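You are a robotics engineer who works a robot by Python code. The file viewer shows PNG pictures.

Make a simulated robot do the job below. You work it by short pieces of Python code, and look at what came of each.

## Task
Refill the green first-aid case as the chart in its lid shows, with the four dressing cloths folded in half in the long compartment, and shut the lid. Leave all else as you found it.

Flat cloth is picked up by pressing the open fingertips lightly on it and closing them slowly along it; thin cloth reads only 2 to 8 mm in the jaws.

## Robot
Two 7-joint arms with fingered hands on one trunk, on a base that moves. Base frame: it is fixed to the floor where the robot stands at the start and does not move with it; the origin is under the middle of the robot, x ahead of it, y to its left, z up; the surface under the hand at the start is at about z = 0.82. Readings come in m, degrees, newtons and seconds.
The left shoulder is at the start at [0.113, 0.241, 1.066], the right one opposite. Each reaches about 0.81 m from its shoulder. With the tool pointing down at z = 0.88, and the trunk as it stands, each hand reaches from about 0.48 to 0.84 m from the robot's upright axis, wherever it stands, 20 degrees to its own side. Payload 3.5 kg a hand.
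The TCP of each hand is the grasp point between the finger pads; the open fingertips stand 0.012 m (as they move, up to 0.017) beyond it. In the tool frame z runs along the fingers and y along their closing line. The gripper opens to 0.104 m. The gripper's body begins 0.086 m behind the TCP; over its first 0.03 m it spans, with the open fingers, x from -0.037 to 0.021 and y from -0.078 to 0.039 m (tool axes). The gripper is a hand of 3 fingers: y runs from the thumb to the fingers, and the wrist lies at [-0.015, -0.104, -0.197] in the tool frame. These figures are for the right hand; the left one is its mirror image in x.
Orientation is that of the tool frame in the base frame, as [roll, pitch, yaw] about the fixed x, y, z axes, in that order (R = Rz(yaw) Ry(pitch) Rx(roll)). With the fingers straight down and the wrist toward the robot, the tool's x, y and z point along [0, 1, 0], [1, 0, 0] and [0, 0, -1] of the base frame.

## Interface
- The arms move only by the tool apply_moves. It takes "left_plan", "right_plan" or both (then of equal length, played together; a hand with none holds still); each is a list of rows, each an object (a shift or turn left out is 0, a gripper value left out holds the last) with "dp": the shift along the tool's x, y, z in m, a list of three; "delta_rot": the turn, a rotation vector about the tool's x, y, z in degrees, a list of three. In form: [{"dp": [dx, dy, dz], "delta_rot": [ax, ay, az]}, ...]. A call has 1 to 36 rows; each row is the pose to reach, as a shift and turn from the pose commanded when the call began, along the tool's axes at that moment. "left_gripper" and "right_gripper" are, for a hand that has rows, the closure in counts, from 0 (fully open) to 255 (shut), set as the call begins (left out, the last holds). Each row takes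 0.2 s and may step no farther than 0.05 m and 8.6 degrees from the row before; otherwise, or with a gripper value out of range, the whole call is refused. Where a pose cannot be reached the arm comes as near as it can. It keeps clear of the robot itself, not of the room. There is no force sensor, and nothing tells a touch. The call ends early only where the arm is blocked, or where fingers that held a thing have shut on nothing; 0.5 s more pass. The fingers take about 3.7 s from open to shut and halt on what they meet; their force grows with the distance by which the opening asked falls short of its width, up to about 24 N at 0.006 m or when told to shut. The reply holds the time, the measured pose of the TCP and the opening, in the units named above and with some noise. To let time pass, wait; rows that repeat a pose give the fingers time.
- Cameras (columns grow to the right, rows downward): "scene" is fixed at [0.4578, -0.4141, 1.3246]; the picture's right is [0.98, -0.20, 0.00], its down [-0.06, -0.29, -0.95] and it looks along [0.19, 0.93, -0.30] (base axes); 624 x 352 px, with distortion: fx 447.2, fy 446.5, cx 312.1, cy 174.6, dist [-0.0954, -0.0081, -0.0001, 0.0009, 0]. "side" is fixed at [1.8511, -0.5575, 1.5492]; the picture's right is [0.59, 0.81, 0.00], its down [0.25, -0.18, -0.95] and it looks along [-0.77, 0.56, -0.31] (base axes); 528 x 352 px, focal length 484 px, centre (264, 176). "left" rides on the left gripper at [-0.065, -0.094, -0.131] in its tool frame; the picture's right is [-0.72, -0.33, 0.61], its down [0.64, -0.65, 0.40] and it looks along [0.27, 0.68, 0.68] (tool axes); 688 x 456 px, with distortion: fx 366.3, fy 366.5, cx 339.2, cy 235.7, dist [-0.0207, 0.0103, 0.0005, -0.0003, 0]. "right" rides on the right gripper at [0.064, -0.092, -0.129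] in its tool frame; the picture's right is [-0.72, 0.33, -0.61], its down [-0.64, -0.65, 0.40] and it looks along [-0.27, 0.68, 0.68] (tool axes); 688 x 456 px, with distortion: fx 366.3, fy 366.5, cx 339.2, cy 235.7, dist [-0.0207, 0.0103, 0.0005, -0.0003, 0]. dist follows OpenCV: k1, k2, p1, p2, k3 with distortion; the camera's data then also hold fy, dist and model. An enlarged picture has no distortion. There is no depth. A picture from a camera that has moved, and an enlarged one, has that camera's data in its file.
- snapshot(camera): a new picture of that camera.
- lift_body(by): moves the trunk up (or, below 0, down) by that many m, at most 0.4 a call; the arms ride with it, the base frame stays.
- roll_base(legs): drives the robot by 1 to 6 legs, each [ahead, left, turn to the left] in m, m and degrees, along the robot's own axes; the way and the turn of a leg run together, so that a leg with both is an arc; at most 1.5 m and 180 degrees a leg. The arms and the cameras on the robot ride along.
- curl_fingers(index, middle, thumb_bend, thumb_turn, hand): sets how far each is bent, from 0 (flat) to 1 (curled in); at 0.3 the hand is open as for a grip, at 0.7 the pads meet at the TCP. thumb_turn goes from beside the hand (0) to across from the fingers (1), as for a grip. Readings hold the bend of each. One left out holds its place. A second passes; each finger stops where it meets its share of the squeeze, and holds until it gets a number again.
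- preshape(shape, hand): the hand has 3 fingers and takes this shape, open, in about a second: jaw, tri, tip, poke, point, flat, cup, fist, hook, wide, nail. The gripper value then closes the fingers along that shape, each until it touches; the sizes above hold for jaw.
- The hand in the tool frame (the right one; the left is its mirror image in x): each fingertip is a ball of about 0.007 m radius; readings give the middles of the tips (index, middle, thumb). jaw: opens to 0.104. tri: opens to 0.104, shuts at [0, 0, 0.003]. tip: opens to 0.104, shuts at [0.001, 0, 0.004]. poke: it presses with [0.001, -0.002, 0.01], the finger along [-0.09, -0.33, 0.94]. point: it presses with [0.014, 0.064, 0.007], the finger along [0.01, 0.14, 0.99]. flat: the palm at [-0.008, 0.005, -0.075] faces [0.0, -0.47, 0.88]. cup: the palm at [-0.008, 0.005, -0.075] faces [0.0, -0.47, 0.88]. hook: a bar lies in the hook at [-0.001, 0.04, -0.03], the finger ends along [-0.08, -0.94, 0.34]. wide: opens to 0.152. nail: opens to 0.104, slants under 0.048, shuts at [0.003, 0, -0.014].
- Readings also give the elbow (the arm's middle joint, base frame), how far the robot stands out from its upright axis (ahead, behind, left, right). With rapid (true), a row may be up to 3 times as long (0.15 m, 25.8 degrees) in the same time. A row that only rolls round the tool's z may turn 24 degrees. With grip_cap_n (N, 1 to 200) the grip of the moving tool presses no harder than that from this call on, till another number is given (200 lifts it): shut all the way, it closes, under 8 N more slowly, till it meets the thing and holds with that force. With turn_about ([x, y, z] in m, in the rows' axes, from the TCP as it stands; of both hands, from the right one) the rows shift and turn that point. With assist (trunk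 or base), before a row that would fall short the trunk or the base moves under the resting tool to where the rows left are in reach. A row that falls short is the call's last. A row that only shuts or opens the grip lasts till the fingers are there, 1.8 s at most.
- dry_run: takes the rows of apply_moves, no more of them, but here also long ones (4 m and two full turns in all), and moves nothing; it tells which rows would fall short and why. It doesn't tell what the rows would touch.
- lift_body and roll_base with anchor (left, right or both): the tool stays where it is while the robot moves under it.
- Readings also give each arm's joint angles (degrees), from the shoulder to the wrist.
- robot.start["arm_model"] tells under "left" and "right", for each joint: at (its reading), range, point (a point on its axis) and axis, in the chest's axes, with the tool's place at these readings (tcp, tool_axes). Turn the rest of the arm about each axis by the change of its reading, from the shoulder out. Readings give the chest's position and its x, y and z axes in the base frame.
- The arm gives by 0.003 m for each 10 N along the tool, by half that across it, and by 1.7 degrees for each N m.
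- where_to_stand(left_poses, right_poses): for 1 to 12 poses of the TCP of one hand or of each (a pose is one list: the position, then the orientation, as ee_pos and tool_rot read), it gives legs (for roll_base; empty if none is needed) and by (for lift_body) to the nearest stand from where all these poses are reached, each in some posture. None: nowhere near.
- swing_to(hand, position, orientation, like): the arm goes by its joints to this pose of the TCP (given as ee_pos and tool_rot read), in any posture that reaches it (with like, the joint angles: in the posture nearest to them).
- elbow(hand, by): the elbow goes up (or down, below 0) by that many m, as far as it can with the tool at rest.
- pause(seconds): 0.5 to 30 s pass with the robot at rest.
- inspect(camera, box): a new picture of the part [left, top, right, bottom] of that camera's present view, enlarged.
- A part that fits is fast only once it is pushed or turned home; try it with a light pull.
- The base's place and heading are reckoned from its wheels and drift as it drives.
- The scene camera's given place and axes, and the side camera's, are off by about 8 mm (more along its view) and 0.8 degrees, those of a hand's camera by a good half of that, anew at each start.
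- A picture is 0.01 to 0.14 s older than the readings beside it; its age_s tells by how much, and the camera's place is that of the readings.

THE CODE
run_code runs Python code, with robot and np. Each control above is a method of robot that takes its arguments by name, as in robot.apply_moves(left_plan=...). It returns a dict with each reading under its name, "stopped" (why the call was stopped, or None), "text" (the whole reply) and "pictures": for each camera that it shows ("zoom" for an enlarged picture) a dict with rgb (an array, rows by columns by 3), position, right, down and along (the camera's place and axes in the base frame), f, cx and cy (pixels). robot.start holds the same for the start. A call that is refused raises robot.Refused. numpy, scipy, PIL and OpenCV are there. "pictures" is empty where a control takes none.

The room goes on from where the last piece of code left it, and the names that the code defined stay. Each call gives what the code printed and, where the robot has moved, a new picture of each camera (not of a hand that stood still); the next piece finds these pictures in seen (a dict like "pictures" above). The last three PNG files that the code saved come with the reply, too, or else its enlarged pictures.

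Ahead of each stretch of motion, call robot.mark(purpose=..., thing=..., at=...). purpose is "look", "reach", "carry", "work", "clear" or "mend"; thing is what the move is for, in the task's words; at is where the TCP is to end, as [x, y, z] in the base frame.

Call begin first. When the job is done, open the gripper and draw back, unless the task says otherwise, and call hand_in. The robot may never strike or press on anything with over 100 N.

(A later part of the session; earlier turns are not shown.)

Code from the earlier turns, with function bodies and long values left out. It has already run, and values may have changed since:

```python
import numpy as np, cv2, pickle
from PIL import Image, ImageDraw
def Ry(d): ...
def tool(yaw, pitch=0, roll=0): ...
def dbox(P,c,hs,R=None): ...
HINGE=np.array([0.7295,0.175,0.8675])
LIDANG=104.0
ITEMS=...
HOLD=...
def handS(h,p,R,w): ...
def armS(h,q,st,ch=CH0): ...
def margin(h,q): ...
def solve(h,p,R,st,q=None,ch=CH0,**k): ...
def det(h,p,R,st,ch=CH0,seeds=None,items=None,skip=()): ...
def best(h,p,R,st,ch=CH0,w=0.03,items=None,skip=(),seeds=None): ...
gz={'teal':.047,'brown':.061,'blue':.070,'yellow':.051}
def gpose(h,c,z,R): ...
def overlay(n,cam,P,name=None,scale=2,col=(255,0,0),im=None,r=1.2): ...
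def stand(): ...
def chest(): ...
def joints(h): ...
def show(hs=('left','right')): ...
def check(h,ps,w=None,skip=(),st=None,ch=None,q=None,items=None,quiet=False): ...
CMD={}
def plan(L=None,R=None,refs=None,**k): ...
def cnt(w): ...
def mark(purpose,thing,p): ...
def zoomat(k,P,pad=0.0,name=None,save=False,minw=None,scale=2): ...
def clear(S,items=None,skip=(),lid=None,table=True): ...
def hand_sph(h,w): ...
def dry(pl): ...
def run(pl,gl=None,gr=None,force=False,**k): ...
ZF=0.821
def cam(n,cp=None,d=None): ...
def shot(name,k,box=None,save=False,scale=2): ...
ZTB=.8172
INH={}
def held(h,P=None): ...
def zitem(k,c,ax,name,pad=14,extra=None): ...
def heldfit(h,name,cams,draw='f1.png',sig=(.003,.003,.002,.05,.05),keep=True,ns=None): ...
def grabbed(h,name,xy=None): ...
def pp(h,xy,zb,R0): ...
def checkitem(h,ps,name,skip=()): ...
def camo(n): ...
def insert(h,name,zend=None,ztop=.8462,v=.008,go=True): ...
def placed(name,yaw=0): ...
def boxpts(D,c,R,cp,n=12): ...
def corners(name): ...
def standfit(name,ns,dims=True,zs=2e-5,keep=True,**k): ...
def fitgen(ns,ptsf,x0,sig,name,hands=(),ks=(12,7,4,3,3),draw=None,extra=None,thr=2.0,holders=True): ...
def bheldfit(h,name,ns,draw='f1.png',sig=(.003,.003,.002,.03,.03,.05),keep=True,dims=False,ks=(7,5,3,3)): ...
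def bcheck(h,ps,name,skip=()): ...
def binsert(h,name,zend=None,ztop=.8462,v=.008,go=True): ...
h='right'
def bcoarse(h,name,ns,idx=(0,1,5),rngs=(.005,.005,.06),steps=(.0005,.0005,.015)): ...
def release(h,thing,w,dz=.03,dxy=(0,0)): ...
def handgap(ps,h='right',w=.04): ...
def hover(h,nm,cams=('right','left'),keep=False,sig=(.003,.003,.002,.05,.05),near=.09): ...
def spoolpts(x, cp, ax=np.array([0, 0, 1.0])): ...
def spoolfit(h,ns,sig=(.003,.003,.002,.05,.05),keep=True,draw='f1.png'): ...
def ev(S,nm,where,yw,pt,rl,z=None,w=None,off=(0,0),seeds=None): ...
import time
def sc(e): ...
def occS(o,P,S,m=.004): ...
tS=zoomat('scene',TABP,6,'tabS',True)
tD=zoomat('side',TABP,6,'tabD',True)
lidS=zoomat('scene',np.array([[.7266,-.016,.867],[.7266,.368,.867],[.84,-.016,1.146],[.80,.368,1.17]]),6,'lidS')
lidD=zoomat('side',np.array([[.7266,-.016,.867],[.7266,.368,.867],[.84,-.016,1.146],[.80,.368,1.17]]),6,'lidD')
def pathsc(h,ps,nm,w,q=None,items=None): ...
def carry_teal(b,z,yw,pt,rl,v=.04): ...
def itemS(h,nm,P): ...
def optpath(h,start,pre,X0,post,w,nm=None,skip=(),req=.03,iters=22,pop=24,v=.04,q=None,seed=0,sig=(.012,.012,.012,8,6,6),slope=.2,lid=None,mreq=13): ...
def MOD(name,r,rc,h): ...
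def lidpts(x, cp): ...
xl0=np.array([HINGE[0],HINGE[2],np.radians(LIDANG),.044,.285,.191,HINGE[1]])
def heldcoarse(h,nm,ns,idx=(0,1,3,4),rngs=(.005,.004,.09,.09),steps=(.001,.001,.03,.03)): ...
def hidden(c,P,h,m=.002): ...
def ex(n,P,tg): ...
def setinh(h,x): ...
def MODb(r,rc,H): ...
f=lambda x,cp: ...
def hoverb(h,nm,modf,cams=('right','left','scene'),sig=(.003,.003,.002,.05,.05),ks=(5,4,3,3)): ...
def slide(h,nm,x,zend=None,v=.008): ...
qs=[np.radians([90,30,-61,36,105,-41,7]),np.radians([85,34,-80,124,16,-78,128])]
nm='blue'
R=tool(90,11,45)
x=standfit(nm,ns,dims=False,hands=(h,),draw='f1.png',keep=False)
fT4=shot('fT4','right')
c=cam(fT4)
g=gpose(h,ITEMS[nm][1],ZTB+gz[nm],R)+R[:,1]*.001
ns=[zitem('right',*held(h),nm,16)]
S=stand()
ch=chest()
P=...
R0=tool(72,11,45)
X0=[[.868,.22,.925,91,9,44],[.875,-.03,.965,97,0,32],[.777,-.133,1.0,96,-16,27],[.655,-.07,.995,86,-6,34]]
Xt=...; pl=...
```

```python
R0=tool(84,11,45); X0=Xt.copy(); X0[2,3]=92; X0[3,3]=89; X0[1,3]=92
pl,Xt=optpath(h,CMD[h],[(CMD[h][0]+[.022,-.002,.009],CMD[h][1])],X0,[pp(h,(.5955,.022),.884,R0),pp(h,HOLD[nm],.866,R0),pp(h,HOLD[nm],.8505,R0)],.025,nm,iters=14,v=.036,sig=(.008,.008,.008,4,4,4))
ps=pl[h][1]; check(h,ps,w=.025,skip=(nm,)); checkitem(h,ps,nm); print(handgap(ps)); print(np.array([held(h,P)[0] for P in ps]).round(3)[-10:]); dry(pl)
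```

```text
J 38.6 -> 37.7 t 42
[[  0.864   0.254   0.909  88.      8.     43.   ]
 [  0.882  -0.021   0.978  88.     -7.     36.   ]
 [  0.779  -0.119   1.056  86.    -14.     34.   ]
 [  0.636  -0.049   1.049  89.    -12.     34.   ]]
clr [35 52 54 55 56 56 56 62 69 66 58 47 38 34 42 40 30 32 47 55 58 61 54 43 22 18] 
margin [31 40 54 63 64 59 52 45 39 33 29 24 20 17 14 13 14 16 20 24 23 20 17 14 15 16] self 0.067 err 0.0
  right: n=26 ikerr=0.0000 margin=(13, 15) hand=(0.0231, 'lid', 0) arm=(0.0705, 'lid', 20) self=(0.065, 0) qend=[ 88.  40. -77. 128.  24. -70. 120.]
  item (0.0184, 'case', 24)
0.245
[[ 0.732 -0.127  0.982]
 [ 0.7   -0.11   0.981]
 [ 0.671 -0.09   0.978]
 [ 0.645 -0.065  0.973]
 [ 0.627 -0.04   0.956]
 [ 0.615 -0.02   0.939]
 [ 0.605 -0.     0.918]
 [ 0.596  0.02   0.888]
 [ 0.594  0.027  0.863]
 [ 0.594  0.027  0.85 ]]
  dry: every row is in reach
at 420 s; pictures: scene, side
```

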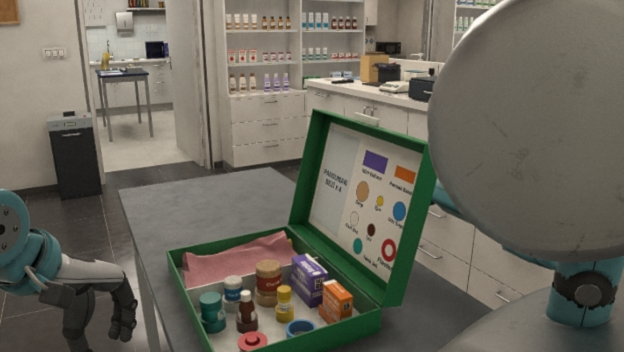

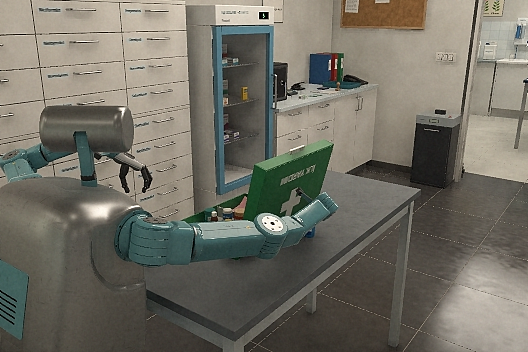

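```python
mark('carry','blue eye-wash bottle',pp(h,HOLD[nm],ZF,R0)[0]); run({h:(CMD[h],ps[:2])}); show((h,))
ns=[zitem('right',*held(h),nm,16)]; heldfit(h,nm,None,ns=ns,sig=(.003,.003,.0015,.05,.05))
```

```text
dry: every row is in reach
  right at [0.8583 0.263  0.9071] [89.18  8.9  43.2 ] err mm [ 0.5 -0.1 -0.1] w 0.0163
t 421.3 stand [ 0.5881 -0.5388 92.0795] chest [ 0.0947 -0.0016  1.0721]
  right [0.8583 0.263  0.9071] [89.18  8.9  43.2 ] w 0.0163 q [93.0, 34.9, -64.8, 36.5, 109.6, -44.8, 4.4] tips [[0.0055, 0.0147, 0.0038], [-0.0108, 0.0151, 0.004], [0.0008, -0.0173, 0.0031]]
blue bottom [0.8548 0.2607 0.8283] shift mm [-2.6 -0.  -0.7] tilt deg [0.8 3.8] [('right', 43, 0.5)]
at 421 s; pictures: scene, right, side, f1.png
```

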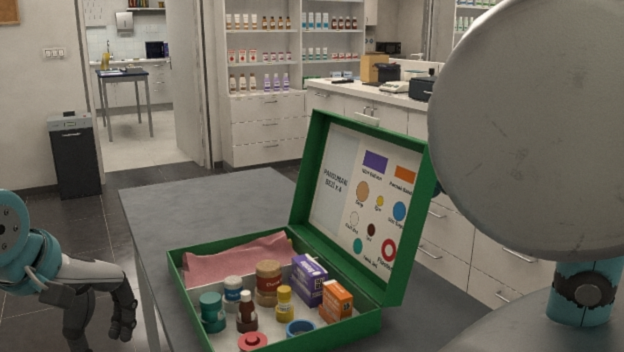

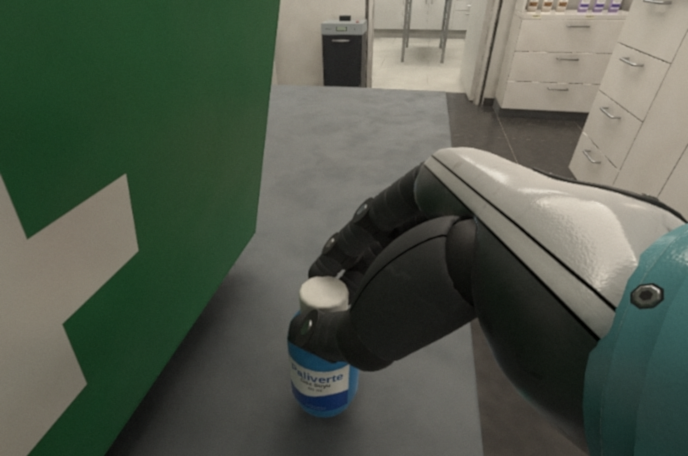

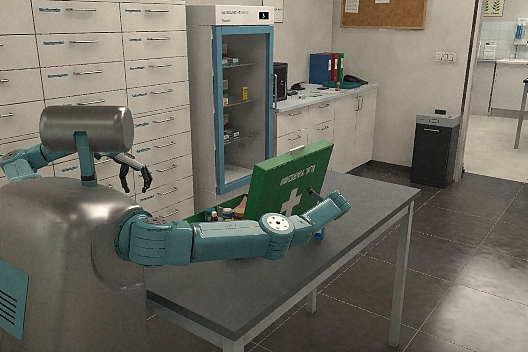

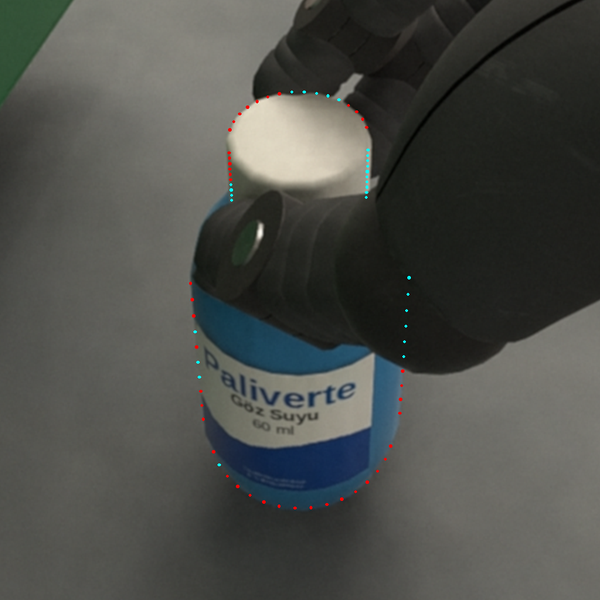

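```python
wp=[(x_[:3],tool(*x_[3:])) for x_ in Xt[1:]]+[pp(h,(.5955,.022),.886,R0),pp(h,HOLD[nm],.868,R0),pp(h,HOLD[nm],.853,R0)]
wp=[ps[4]]+wp
pl=plan(R=wp,refs=CMD,v=.036); ps=pl[h][1]; check(h,ps,w=.025,skip=(nm,)); checkitem(h,ps,nm); print(pathsc(h,ps[:-3],nm,.025))
assert pathsc(h,ps[:-3],nm,.025)['clr']>.025
run(pl); show((h,))
def MODl(r,rc,H): return dict(secs=[(r,.009,.046),(rc,H-.013,H-.003)],top=(rc,H-.0005),bot=(r-.0022,.001))
x,ns=hoverb(h,nm,MODl,ks=(8,6,4,3,3))
```

```text
right: n=25 ikerr=0.0000 margin=(13, 14) hand=(0.0294, 'lid', 15) arm=(0.0725, 'lid', 19) self=(0.077, 22) qend=[ 92.  39. -81. 128.  25. -71. 121.]
  item (0.0184, 'case', 23)
{'err': np.float64(0.0), 'm': 13, 'clr': 0.0294, 'self': 0.079, 'dq': 14}
  dry: every row is in reach
  right at [0.5968 0.0234 0.9316] [86.18 14.   42.2 ] err mm [ 0.4 -0.  -0.2] w 0.0161
t 426.7 stand [ 0.5881 -0.5388 92.0795] chest [ 0.0945 -0.0017  1.0723]
  right [0.5968 0.0234 0.9316] [86.18 14.   42.2 ] w 0.0161 q [94.1, 39.5, -83.0, 128.0, 25.2, -70.7, 122.4] tips [[0.0055, 0.0147, 0.0038], [-0.0108, 0.0151, 0.004], [0.0002, -0.0173, 0.003]]
('right', [0.5, -0.9], 111, 0.41)
('left', [-2.7, -0.1], 147, 0.12)
('scene', [-0.0, 0.0], 109, 0.12)
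[0.5943 0.0262 0.8534] off mm [-0.1 -0.3] [ 1.2 -2.2] [('right', 47, 0.56), ('left', 46, 0.64), ('scene', 61, 0.43)]
at 427 s; pictures: scene, right, side, f1.png
```

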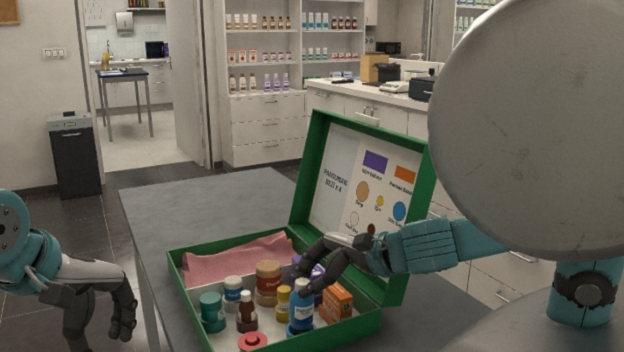

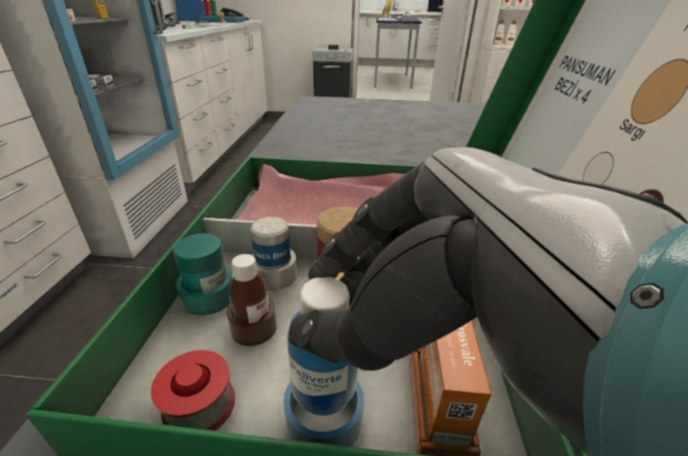

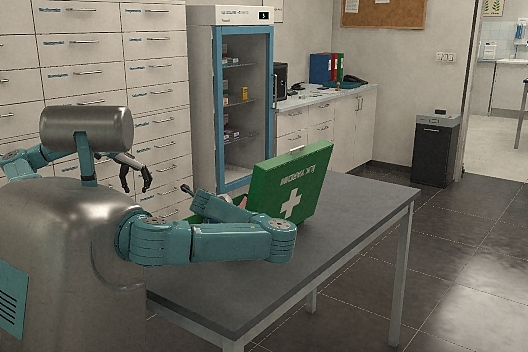

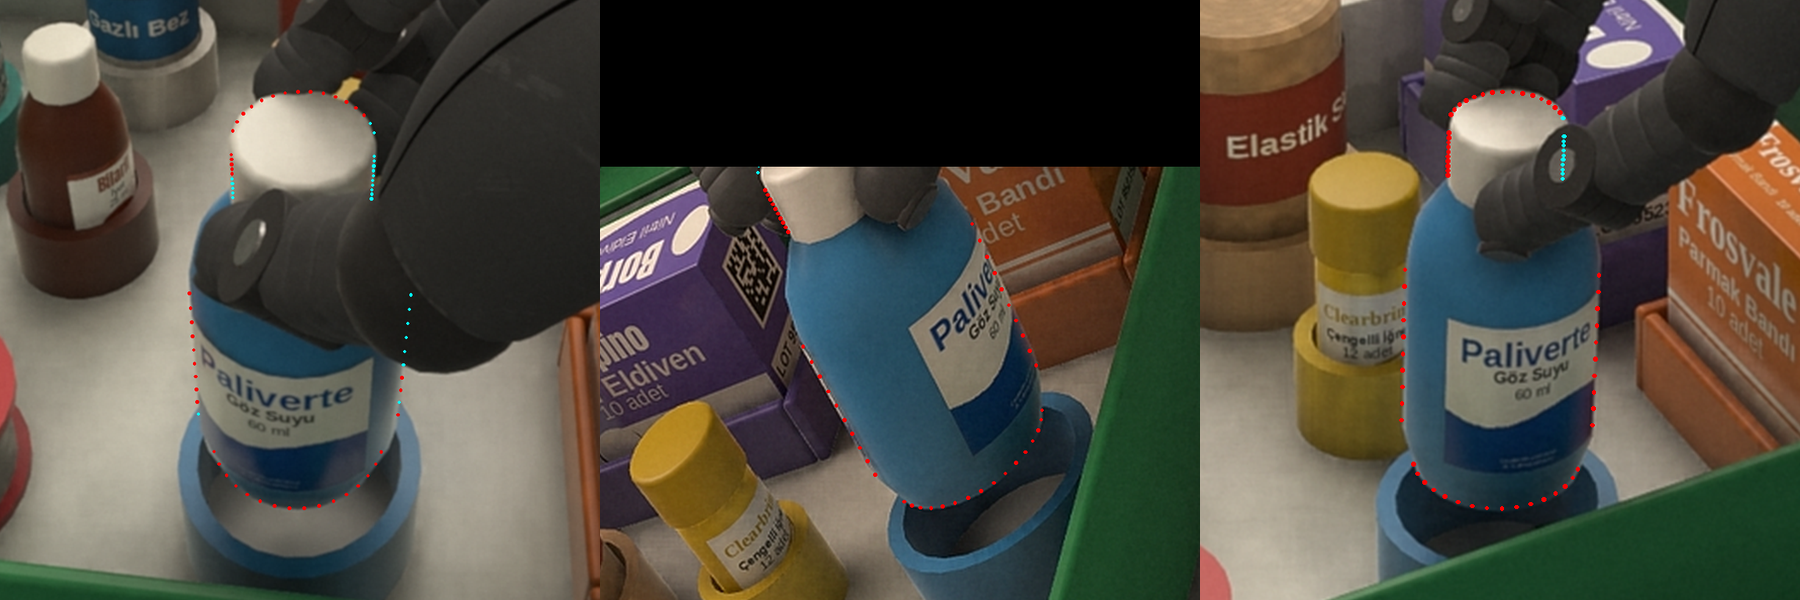

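```python
setinh(h,x); insert(h,nm,zend=ZF+.0003,ztop=.846); show((h,))
x,ns=hoverb(h,nm,MODl,sig=(.003,.003,.002,.02,.02))
```

```text
right: n=7 ikerr=0.0000 margin=(17, 0) hand=(0.0294, 'case', 6) arm=(0.0736, 'lid', 3) self=(0.076, 0) qend=[ 89.  38. -82. 125.  23. -70. 120.]
  dry: every row is in reach
  right at [0.5957 0.0276 0.8991] [84.38 11.3  40.8 ] err mm [ 0.6  1.  -0.5] w 0.0161
bottom [0.5948 0.0276 0.8208]
t 428.3 stand [ 0.5881 -0.5388 92.0795] chest [ 0.0946 -0.0017  1.0723]
  right [0.5957 0.0276 0.8991] [84.38 11.3  40.8 ] w 0.0161 q [90.8, 38.7, -84.3, 125.2, 23.4, -69.0, 121.6] tips [[0.0055, 0.0147, 0.0038], [-0.0108, 0.0151, 0.004], [0.0002, -0.0173, 0.003]]
('right', [0.1, -1.1], 91, 0.45)
('left', [-2.7, -0.2], 142, 0.13)
('scene', [-0.0, 0.1], 106, 0.13)
[0.5946 0.0281 0.8216] off mm [0.2 1.5] [ 0.1 -0.6] [('right', 27, 0.66), ('left', 37, 0.69), ('scene', 39, 0.51)]
at 428 s; pictures: scene, right, side, f1.png
```

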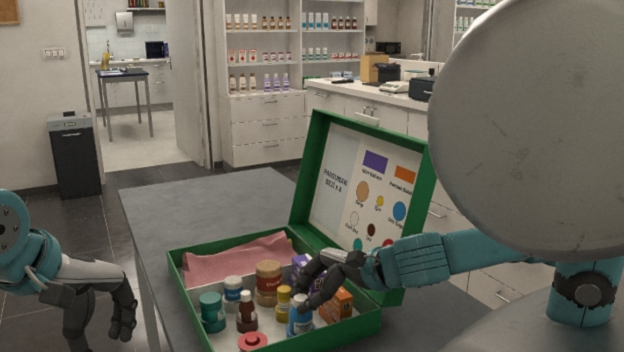

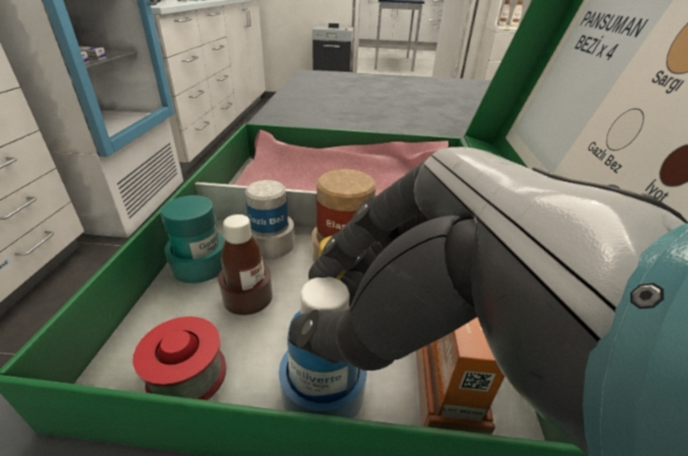

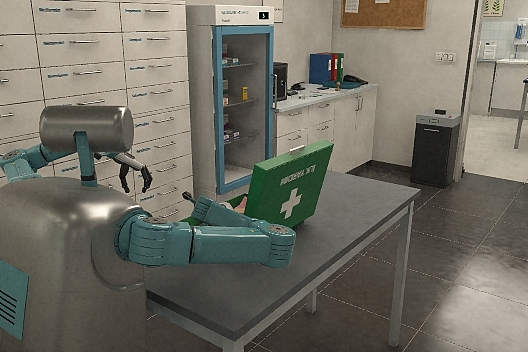

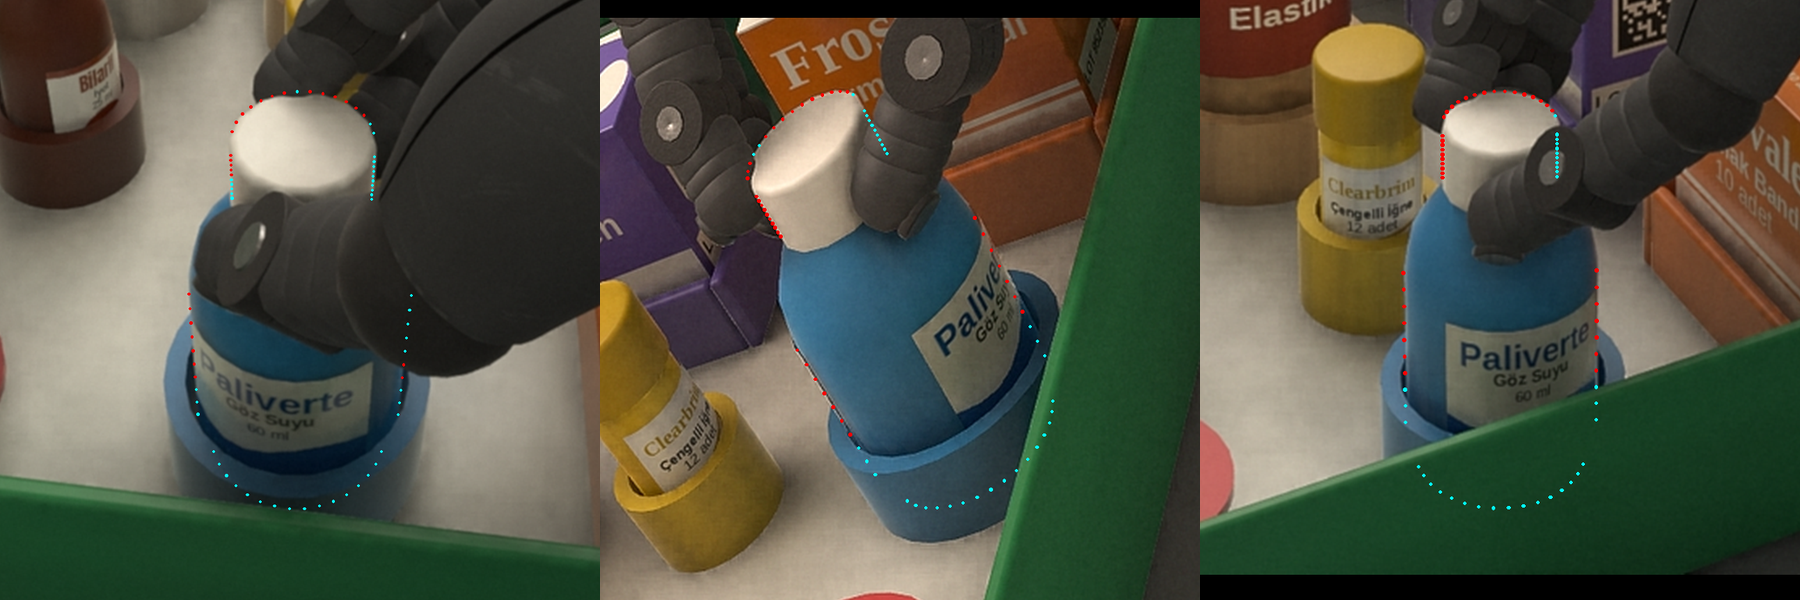

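```python
placed(nm); INH.pop(h)
Rl=Ry(LIDANG)
def lidmodel(x,cp):
    # x: da,dz,angle,L,D,W,cb, tab out, tab z0, tab z1, tab half
    H=np.array([HINGE[0]+x[0],x[6],HINGE[2]+x[1]]); R=Ry(np.degrees(x[2])); L,D,W=x[3:6]
    P1,T1,g1=boxpts([L/2,W,D],H+R@np.array([-L/2,0,0]),R,cp,n=24)
    P2,T2,g2=boxpts([x[7]/2,x[10],x[9]-x[8]],H+R@np.array([-L-x[7]/2,0,x[8]]),R,cp,n=8)
    return np.vstack([P1,P2]),np.vstack([T1,T2]),np.r_[g1,g2]
xm=np.array([0,0,np.radians(104),.2876,.044,.191,.176,.018,.007,.016,.04])
ims=[]
for n in(tS,tD):
    c=cam(n); P,_,tg=lidmodel(xm,c['position']); ims.append(overlay(n,c,P[tg!='h'],scale=2,r=2))
ims[0].save('f1.png'); ims[1].save('f2.png')
```

```text
at 428 s; pictures: f1.png, f2.png
```

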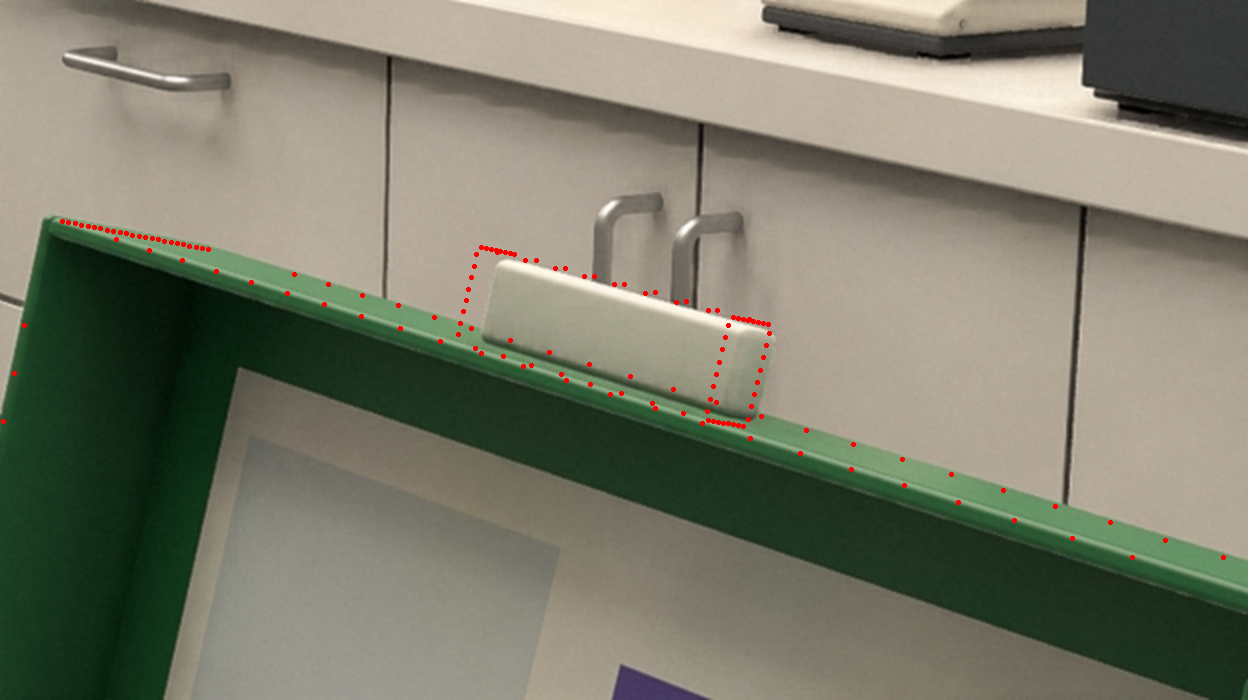

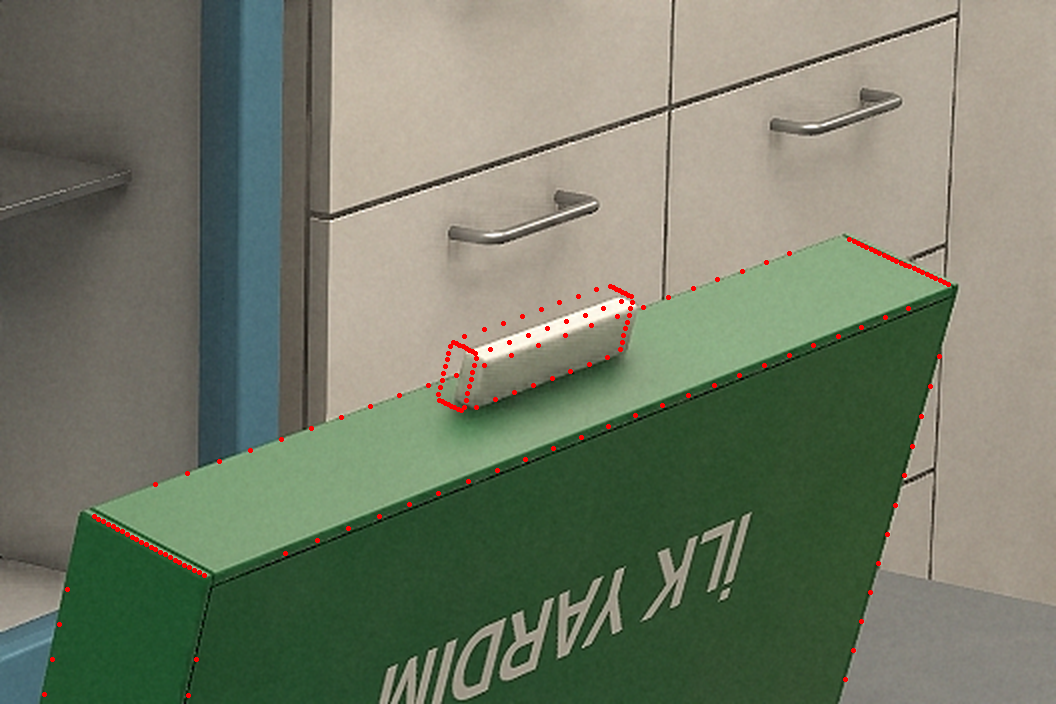

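```python
xm=np.array([0,0,np.radians(104),.288,.044,.191,.176,.016,.011,.0175,.04])
xm2,info,sd=fitgen([tS,tD,lidS,lidD],lidmodel,xm,[.002,.001,.01,.002,.002,.002,.002,.003,.003,.003,.003],None,ks=(4,3,3),extra=lambda n,P,tg:tg=='s',holders=False,thr=2.5)
print(xm2.round(4),np.degrees(xm2[2]).round(2),info,(sd*1e3).round(2))
ims=[]
for n,b in((tS,(420,200,860,480)),(tD,(380,240,700,444))):
    c=cam(n); P,_,tg=lidmodel(xm2,c['position']); ims.append(overlay(n,c,P[tg!='h'],scale=4,r=2).crop([2*v for v in b]).resize((880,560)))
W=Image.new('RGB',(1760,560)); [W.paste(m,(880*i,0)) for i,m in enumerate(ims)]; W.save('f1.png')
```

```text
[-0.0009  0.0012  1.8194  0.2876  0.0429  0.1923  0.176   0.0159  0.0114  0.0178  0.0392] 104.24 [('scene', 70, 0.18), ('side', 91, 0.44), ('scene', 147, 0.38), ('side', 125, 0.33)] [0.23 0.19 1.07 0.17 0.34 0.15 0.11 0.07 0.2  0.21 0.2 ]
at 428 s; pictures: f1.png
```

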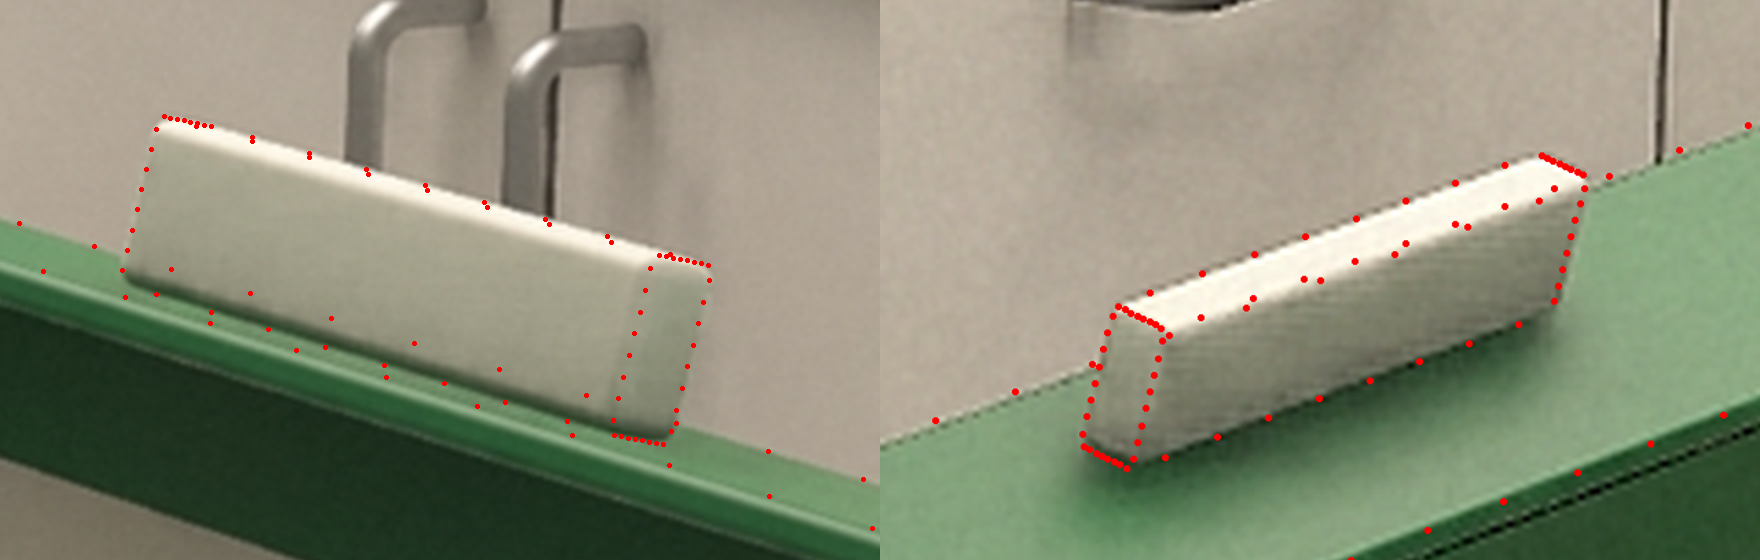

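```python
HINGE=np.array([.7257,.176,.8672]); LIDANG=104.2
def lid_boxes(ang):
    R=Ry(ang); out=[]; L=.1438; W=.1923; D=.043
    for c,hs in(([-L,0,D-.0015],[L,W,.0015]),([-L,W-.002,D/2],[L,.002,D/2]),([-L,-W+.002,D/2],[L,.002,D/2]),([-.002,0,D/2],[.002,W,D/2]),([-2*L+.002,0,D/2],[.002,W,D/2]),([-2*L-.008,0,.0146],[.008,.04,.0035])):
        out.append((HINGE+R@np.array(c),np.array(hs),R))
    return out
def lidframe(th): t=np.radians(th); return np.array([-np.cos(t),0,np.sin(t)]),np.array([np.sin(t),0,np.cos(t)])
bh=np.array([0,1.,0])
def lidR(th,psi,kap):
    er,en=lidframe(th); ps_,k=np.radians([psi,kap]); f=np.sin(ps_)*bh-np.cos(ps_)*er
    y=np.sin(k)*f+np.cos(k)*en; z=np.cos(k)*f-np.sin(k)*en; return np.c_[np.cross(y,z),y,z]
NF=len(hand_sph('right',.06)); 
def parts(w):
    S_=hand_sph('right',w); th=np.zeros(len(S_),bool); th[22:33]=True; fi=np.zeros(len(S_),bool); fi[:22]=True; return th,fi
def liddist(Sp,th): return (np.min([dbox(Sp[:,:3],*b) for b in lid_boxes(th)],0)-Sp[:,3])
def lidpose(th,psi,kap,lam,w,rho=.255,beta=-.007,gap=0.):
    er,en=lidframe(th); R=lidR(th+lam,psi,kap); tip=np.array([0,-w/2-.0078,.003]); T_,F_=parts(w)
    c=np.array([HINGE[0],beta,HINGE[2]])+rho*er-.0085*en; p=c-R@tip
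    for _ in range(3): d=liddist(handS('right',p,R,w)[T_],th).min(); p=p+en*(d-gap)
    D=liddist(handS('right',p,R,w),th); return (p,R),D[F_].min(),D[~(T_|F_)].min()
print(hand_sph('right',.06)[20:35].round(3))
S=stand(); ch=chest(); TH_=np.linspace(104.2,4,14); res=[]
for ps0 in(45,55,65,75):
  for ps1 in(75,90,105):
    for kap in(25,35):
      for l0,l1 in((0,0),(-10,0),(10,0),(0,10)):
        w=.062/np.cos(np.radians(kap))-.015+.003; q=None; m=99; sd=9; ce=9; er_=0; fg=[]; ok=True
        for u,th in zip(np.linspace(0,1,len(TH_)),TH_):
            P,f_,o_=lidpose(th,ps0+(ps1-ps0)*u,kap,l0+(l1-l0)*u,w)
            if q is None:
                s,q,d=best(h,*P,S,ch,seeds=[joints(h),np.radians([95,90,-70,125,60,-30,50]),np.radians([80,80,-40,120,0,0,90])])
                if q is None: ok=False; break
                q0=q
            q,e=solve(h,*P,S,q,ch,it=25,mid=.03); A,s=armS(h,q,S,ch); m=min(m,margin(h,q)); sd=min(sd,s); er_=max(er_,e); fg.append(f_)
            ce=min(ce,clear(A,None,(),th)[0],clear(handS(h,*P,w)[33:],None,(),th)[0])
        if ok and er_<1e-3: res.append((round(min(m,(sd+.01)*500,ce*700),1),ps0,ps1,kap,l0,l1,round(m),round(float(sd),3),ce,np.round([min(fg),max(fg)],4).tolist(),np.degrees(q0).round().astype(int).tolist(),np.degrees(q).round().astype(int).tolist()))
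res.sort(key=lambda r:-r[0]); [print(r) for r in res[:20]]; print(len(res))
```

```text
[[-0.015  0.037 -0.066  0.01 ]
 [-0.016  0.034 -0.076  0.011]
 [ 0.    -0.037  0.003  0.008]
 [ 0.    -0.042 -0.005  0.009]
 [ 0.    -0.047 -0.013  0.01 ]
 [ 0.    -0.046 -0.021  0.01 ]
 [ 0.    -0.045 -0.03   0.011]
 [ 0.    -0.043 -0.038  0.011]
 [ 0.    -0.042 -0.046  0.012]
 [ 0.    -0.042 -0.046  0.014]
 [ 0.    -0.038 -0.057  0.015]
 [ 0.    -0.033 -0.069  0.016]
 [ 0.    -0.029 -0.08   0.017]
 [-0.02   0.022 -0.085  0.015]
 [-0.02   0.008 -0.091  0.017]]
(np.float64(0.6), 45, 105, 35, 0, 10, 1, -0.006, 0.0268, [0.0001, 0.003], [106, 66, -53, 128, 77, -91, 157], [117, -10, -130, 110, 4, -104, 147])
(np.float64(0.6), 55, 105, 35, 0, 0, 1, -0.007, 0.0326, [0.0033, 0.0033], [101, 69, -52, 135, 66, -86, 162], [119, -10, -128, 109, 7, -101, 136])
(np.float64(0.6), 55, 105, 35, -10, 0, 1, -0.006, 0.0304, [0.0029, 0.007], [106, 65, -55, 134, 64, -94, 156], [118, -10, -128, 109, 6, -101, 136])
(np.float64(0.6), 55, 105, 35, 10, 0, 1, -0.007, 0.0353, [-0.0048, 0.0033], [69, 54, -15, 137, 60, -97, 158], [119, -10, -128, 109, 7, -101, 137])
(np.float64(0.6), 55, 105, 35, 0, 10, 1, -0.002, 0.0308, [0.0013, 0.0033], [101, 69, -52, 135, 66, -86, 162], [116, -8, -128, 110, 2, -104, 144])
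(np.float64(-0.3), 45, 105, 35, 0, 0, 1, -0.011, 0.0268, [0.0001, 0.0033], [106, 66, -53, 128, 77, -91, 157], [121, -12, -130, 109, 9, -100, 139])
(np.float64(-0.4), 45, 105, 35, 10, 0, 1, -0.011, 0.0276, [-0.0081, 0.0033], [79, 56, -22, 129, 72, -98, 157], [121, -12, -130, 109, 9, -100, 139])
(np.float64(-0.5), 45, 105, 35, -10, 0, 1, -0.011, 0.0275, [0.003, 0.0075], [110, 61, -55, 127, 74, -100, 153], [121, -12, -130, 109, 9, -100, 139])
(np.float64(-4.6), 65, 90, 35, 0, 10, 1, -0.019, 0.0357, [0.0005, 0.0033], [85, 68, -40, 142, 51, -87, 165], [117, -17, -126, 102, 21, -111, 147])
(np.float64(-5.7), 55, 90, 35, 0, 10, 1, -0.021, 0.0326, [0.0003, 0.0033], [101, 69, -52, 135, 66, -86, 162], [118, -18, -127, 102, 23, -110, 148])
(np.float64(-6.7), 45, 90, 35, 0, 10, 1, -0.023, 0.0268, [0.0, 0.0022], [106, 66, -53, 128, 77, -91, 157], [120, -19, -127, 102, 24, -110, 150])
(np.float64(-7.4), 65, 90, 35, -10, 0, 1, -0.025, 0.0326, [0.0033, 0.0055], [101, 68, -55, 141, 52, -89, 160], [119, -19, -126, 100, 24, -109, 138])
(np.float64(-7.6), 65, 90, 35, 0, 0, 1, -0.025, 0.0357, [0.0033, 0.0033], [85, 68, -40, 142, 51, -87, 165], [119, -20, -126, 100, 24, -109, 138])
(np.float64(-7.7), 65, 90, 35, 10, 0, 1, -0.025, 0.0376, [-0.0034, 0.0033], [69, 63, -24, 143, 49, -86, 168], [119, -20, -126, 100, 24, -109, 138])
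(np.float64(-8.8), 55, 90, 35, 0, 0, 1, -0.028, 0.0326, [0.0033, 0.0033], [101, 69, -52, 135, 66, -86, 162], [121, -21, -127, 100, 26, -108, 140])
(np.float64(-8.8), 55, 90, 35, -10, 0, 1, -0.028, 0.0304, [0.0033, 0.007], [106, 65, -55, 134, 64, -94, 156], [121, -21, -127, 100, 26, -108, 140])
(np.float64(-8.8), 55, 90, 35, 10, 0, 1, -0.028, 0.0353, [-0.0048, 0.0033], [69, 54, -15, 137, 60, -97, 158], [121, -21, -127, 100, 26, -108, 140])
(np.float64(-9.9), 45, 90, 35, 10, 0, 1, -0.03, 0.0276, [-0.0081, 0.0033], [79, 56, -22, 129, 72, -98, 157], [122, -22, -128, 100, 28, -108, 141])
(np.float64(-10.1), 45, 90, 35, 0, 0, 1, -0.03, 0.0268, [0.0001, 0.0033], [106, 66, -53, 128, 77, -91, 157], [122, -22, -128, 100, 28, -107, 142])
(np.float64(-10.1), 45, 90, 35, -10, 0, 1, -0.03, 0.0275, [0.0033, 0.0072], [110, 61, -55, 127, 74, -100, 153], [122, -22, -128, 100, 28, -107, 142])
20
at 428 s; pictures: none, as the robot has not moved
```

```python
def lidpose(h,th,psi,kap,lam,w,rho=.255,beta=-.007,gap=0.):
    er,en=lidframe(th); R=lidR(th+lam,psi,kap); tip=np.array([0,-w/2-.0078,.003]); T_,F_=parts(w)
    c=np.array([HINGE[0],beta,HINGE[2]])+rho*er-.0085*en; p=c-R@tip
    for _ in range(3): d=liddist(handS(h,p,R,w)[T_],th).min(); p=p+en*(d-gap)
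    D=liddist(handS(h,p,R,w),th); return (p,R),D[F_].min(),D[~(T_|F_)].min()
t0=time.time(); TH_=np.linspace(104.2,4,10); res=[]; PC={}
for hh in('right','left'):
  for ps0,ps1 in((55,90),(70,90),(90,90),(70,105),(90,105),(90,70),(105,80),(70,70)):
    for kap in(35,):
      w=.062/np.cos(np.radians(kap))-.015+.003
      Ps=[lidpose(hh,th,ps0+(ps1-ps0)*u,kap,0,w)[0] for u,th in zip(np.linspace(0,1,len(TH_)),TH_)]
      hc=min(clear(handS(hh,*P,w)[33:],None,(),th)[0] for P,th in zip(Ps,TH_))
      for S in[stand(),(.59,-.62,92),(.59,-.70,92),(.5,-.62,92),(.5,-.7,92),(.42,-.7,92),(.42,-.76,92),(.68,-.62,92),(.75,-.65,92),(.5,-.62,75),(.4,-.65,75)]:
        s,q,d=best(hh,*Ps[-1],S,ch,seeds=[joints(hh),np.radians([100,20,-100,100,20,-60,120]),np.radians([80,60,-60,100,0,0,90])],items={},skip=('lid',))
        if q is None: continue
        q1=q; m=99; sd=9; ce=hc; er_=0
        for P,th in list(zip(Ps,TH_))[::-1]:
            q,e=solve(hh,*P,S,q,ch,it=25,mid=.03); A,s=armS(hh,q,S,ch); m=min(m,margin(hh,q)); sd=min(sd,s); er_=max(er_,e); ce=min(ce,clear(A,None,(),th)[0])
        if er_<1e-3: res.append((round(float(min(m,(sd+.01)*500,ce*1000)),1),hh,np.round(S,2).tolist(),ps0,ps1,round(m),round(float(sd),3),ce,np.degrees(q).round().astype(int).tolist(),np.degrees(q1).round().astype(int).tolist()))
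res.sort(key=lambda r:-r[0]); [print(r) for r in res[:25]]; print(len(res),time.time()-t0)
print([r for r in res if r[2]==np.round(stand(),2).tolist()])
```

```text
(35.0, 'right', [0.42, -0.76, 92.0], 70, 105, 44, 0.06, 0.0356, [90, 58, -48, 79, 58, -48, 120], [90, 27, -92, 82, -28, -46, 112])
(33.1, 'right', [0.42, -0.7, 92.0], 70, 90, 33, 0.056, 0.0371, [85, 70, -48, 96, 58, -48, 130], [94, 24, -101, 97, -17, -79, 109])
(31.9, 'right', [0.42, -0.7, 92.0], 70, 105, 32, 0.068, 0.0356, [86, 70, -49, 96, 59, -48, 131], [91, 33, -96, 99, -26, -57, 110])
(29.5, 'right', [0.42, -0.76, 92.0], 55, 90, 39, 0.049, 0.0326, [97, 50, -43, 65, 65, -68, 106], [94, 20, -99, 81, -17, -66, 110])
(29.5, 'right', [0.42, -0.76, 92.0], 70, 90, 43, 0.049, 0.0371, [90, 58, -49, 79, 59, -47, 121], [94, 20, -99, 81, -17, -66, 110])
(28.8, 'right', [0.5, -0.7, 92.0], 70, 105, 34, 0.048, 0.0356, [78, 58, -36, 104, 44, -62, 138], [93, 19, -99, 91, -22, -63, 110])
(28.6, 'right', [0.42, -0.7, 92.0], 55, 90, 29, 0.056, 0.0326, [90, 62, -40, 85, 68, -70, 115], [94, 24, -101, 97, -17, -79, 109])
(24.6, 'right', [0.4, -0.65, 75.0], 70, 105, 36, 0.039, 0.0356, [86, 44, -44, 90, 54, -55, 123], [91, 13, -98, 92, -26, -53, 110])
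(24.1, 'right', [0.4, -0.65, 75.0], 90, 105, 24, 0.039, 0.0356, [77, 46, -46, 96, 23, -35, 148], [91, 13, -98, 92, -26, -53, 110])
(21.5, 'right', [0.5, -0.7, 92.0], 55, 90, 22, 0.033, 0.0326, [84, 50, -30, 94, 54, -81, 124], [96, 10, -103, 86, -13, -82, 109])
(21.5, 'right', [0.5, -0.7, 92.0], 70, 90, 28, 0.033, 0.0371, [78, 58, -37, 104, 44, -62, 139], [96, 10, -103, 86, -13, -82, 109])
(19.7, 'right', [0.42, -0.76, 92.0], 90, 105, 20, 0.06, 0.0356, [78, 60, -46, 86, 23, -29, 152], [90, 27, -92, 82, -28, -46, 112])
(18.6, 'right', [0.42, -0.76, 92.0], 70, 70, 29, 0.027, 0.0371, [89, 58, -47, 79, 58, -48, 120], [97, 6, -103, 68, -5, -86, 109])
(17.9, 'right', [0.42, -0.76, 92.0], 90, 70, 18, 0.027, 0.0371, [79, 60, -48, 86, 22, -28, 154], [97, 6, -103, 68, -5, -86, 109])
(17.8, 'right', [0.4, -0.65, 75.0], 55, 90, 28, 0.026, 0.0326, [91, 36, -36, 78, 60, -75, 110], [95, 5, -103, 90, -17, -74, 109])
(17.8, 'right', [0.4, -0.65, 75.0], 70, 90, 28, 0.026, 0.0371, [85, 43, -42, 90, 53, -55, 122], [95, 5, -103, 90, -17, -74, 109])
(17.8, 'right', [0.4, -0.65, 75.0], 90, 90, 24, 0.026, 0.0403, [78, 46, -46, 96, 23, -35, 148], [95, 5, -103, 90, -17, -74, 109])
(17.3, 'right', [0.42, -0.76, 92.0], 90, 90, 17, 0.049, 0.0403, [80, 60, -49, 86, 22, -28, 155], [94, 20, -99, 81, -17, -66, 110])
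(15.7, 'right', [0.42, -0.7, 92.0], 70, 70, 16, 0.032, 0.0371, [93, 72, -59, 96, 60, -45, 133], [103, 9, -112, 86, 3, -99, 116])
(15.0, 'right', [0.5, -0.62, 92.0], 70, 105, 15, 0.052, 0.0356, [67, 71, -26, 123, 47, -65, 148], [93, 21, -103, 109, -22, -79, 107])
(14.9, 'right', [0.59, -0.7, 92.0], 70, 105, 25, 0.02, 0.0356, [76, 40, -30, 108, 29, -78, 139], [94, 2, -101, 75, -18, -64, 111])
(13.9, 'right', [0.59, -0.62, 92.0], 70, 105, 14, 0.024, 0.0356, [67, 41, -20, 127, 30, -91, 141], [95, 4, -104, 94, -17, -81, 109])
(12.8, 'right', [0.59, -0.7, 92.0], 90, 105, 13, 0.02, 0.0356, [70, 44, -40, 113, 3, -62, 159], [94, 2, -101, 75, -18, -64, 111])
(12.7, 'right', [0.5, -0.62, 92.0], 70, 90, 13, 0.036, 0.0371, [64, 69, -23, 123, 47, -67, 146], [96, 11, -106, 104, -13, -98, 108])
(11.5, 'right', [0.5, -0.62, 75.0], 70, 105, 21, 0.013, 0.0356, [76, 30, -31, 107, 35, -74, 131], [93, -2, -103, 88, -21, -65, 109])
75 9.078985452651978
[(-5.3, 'right', [0.59, -0.54, 92.08], 55, 90, 1, -0.021, 0.0326, [117, 72, -70, 135, 68, -80, 165], [113, -16, -122, 100, 16, -112, 131])]
at 428 s; pictures: none, as the robot has not moved
```

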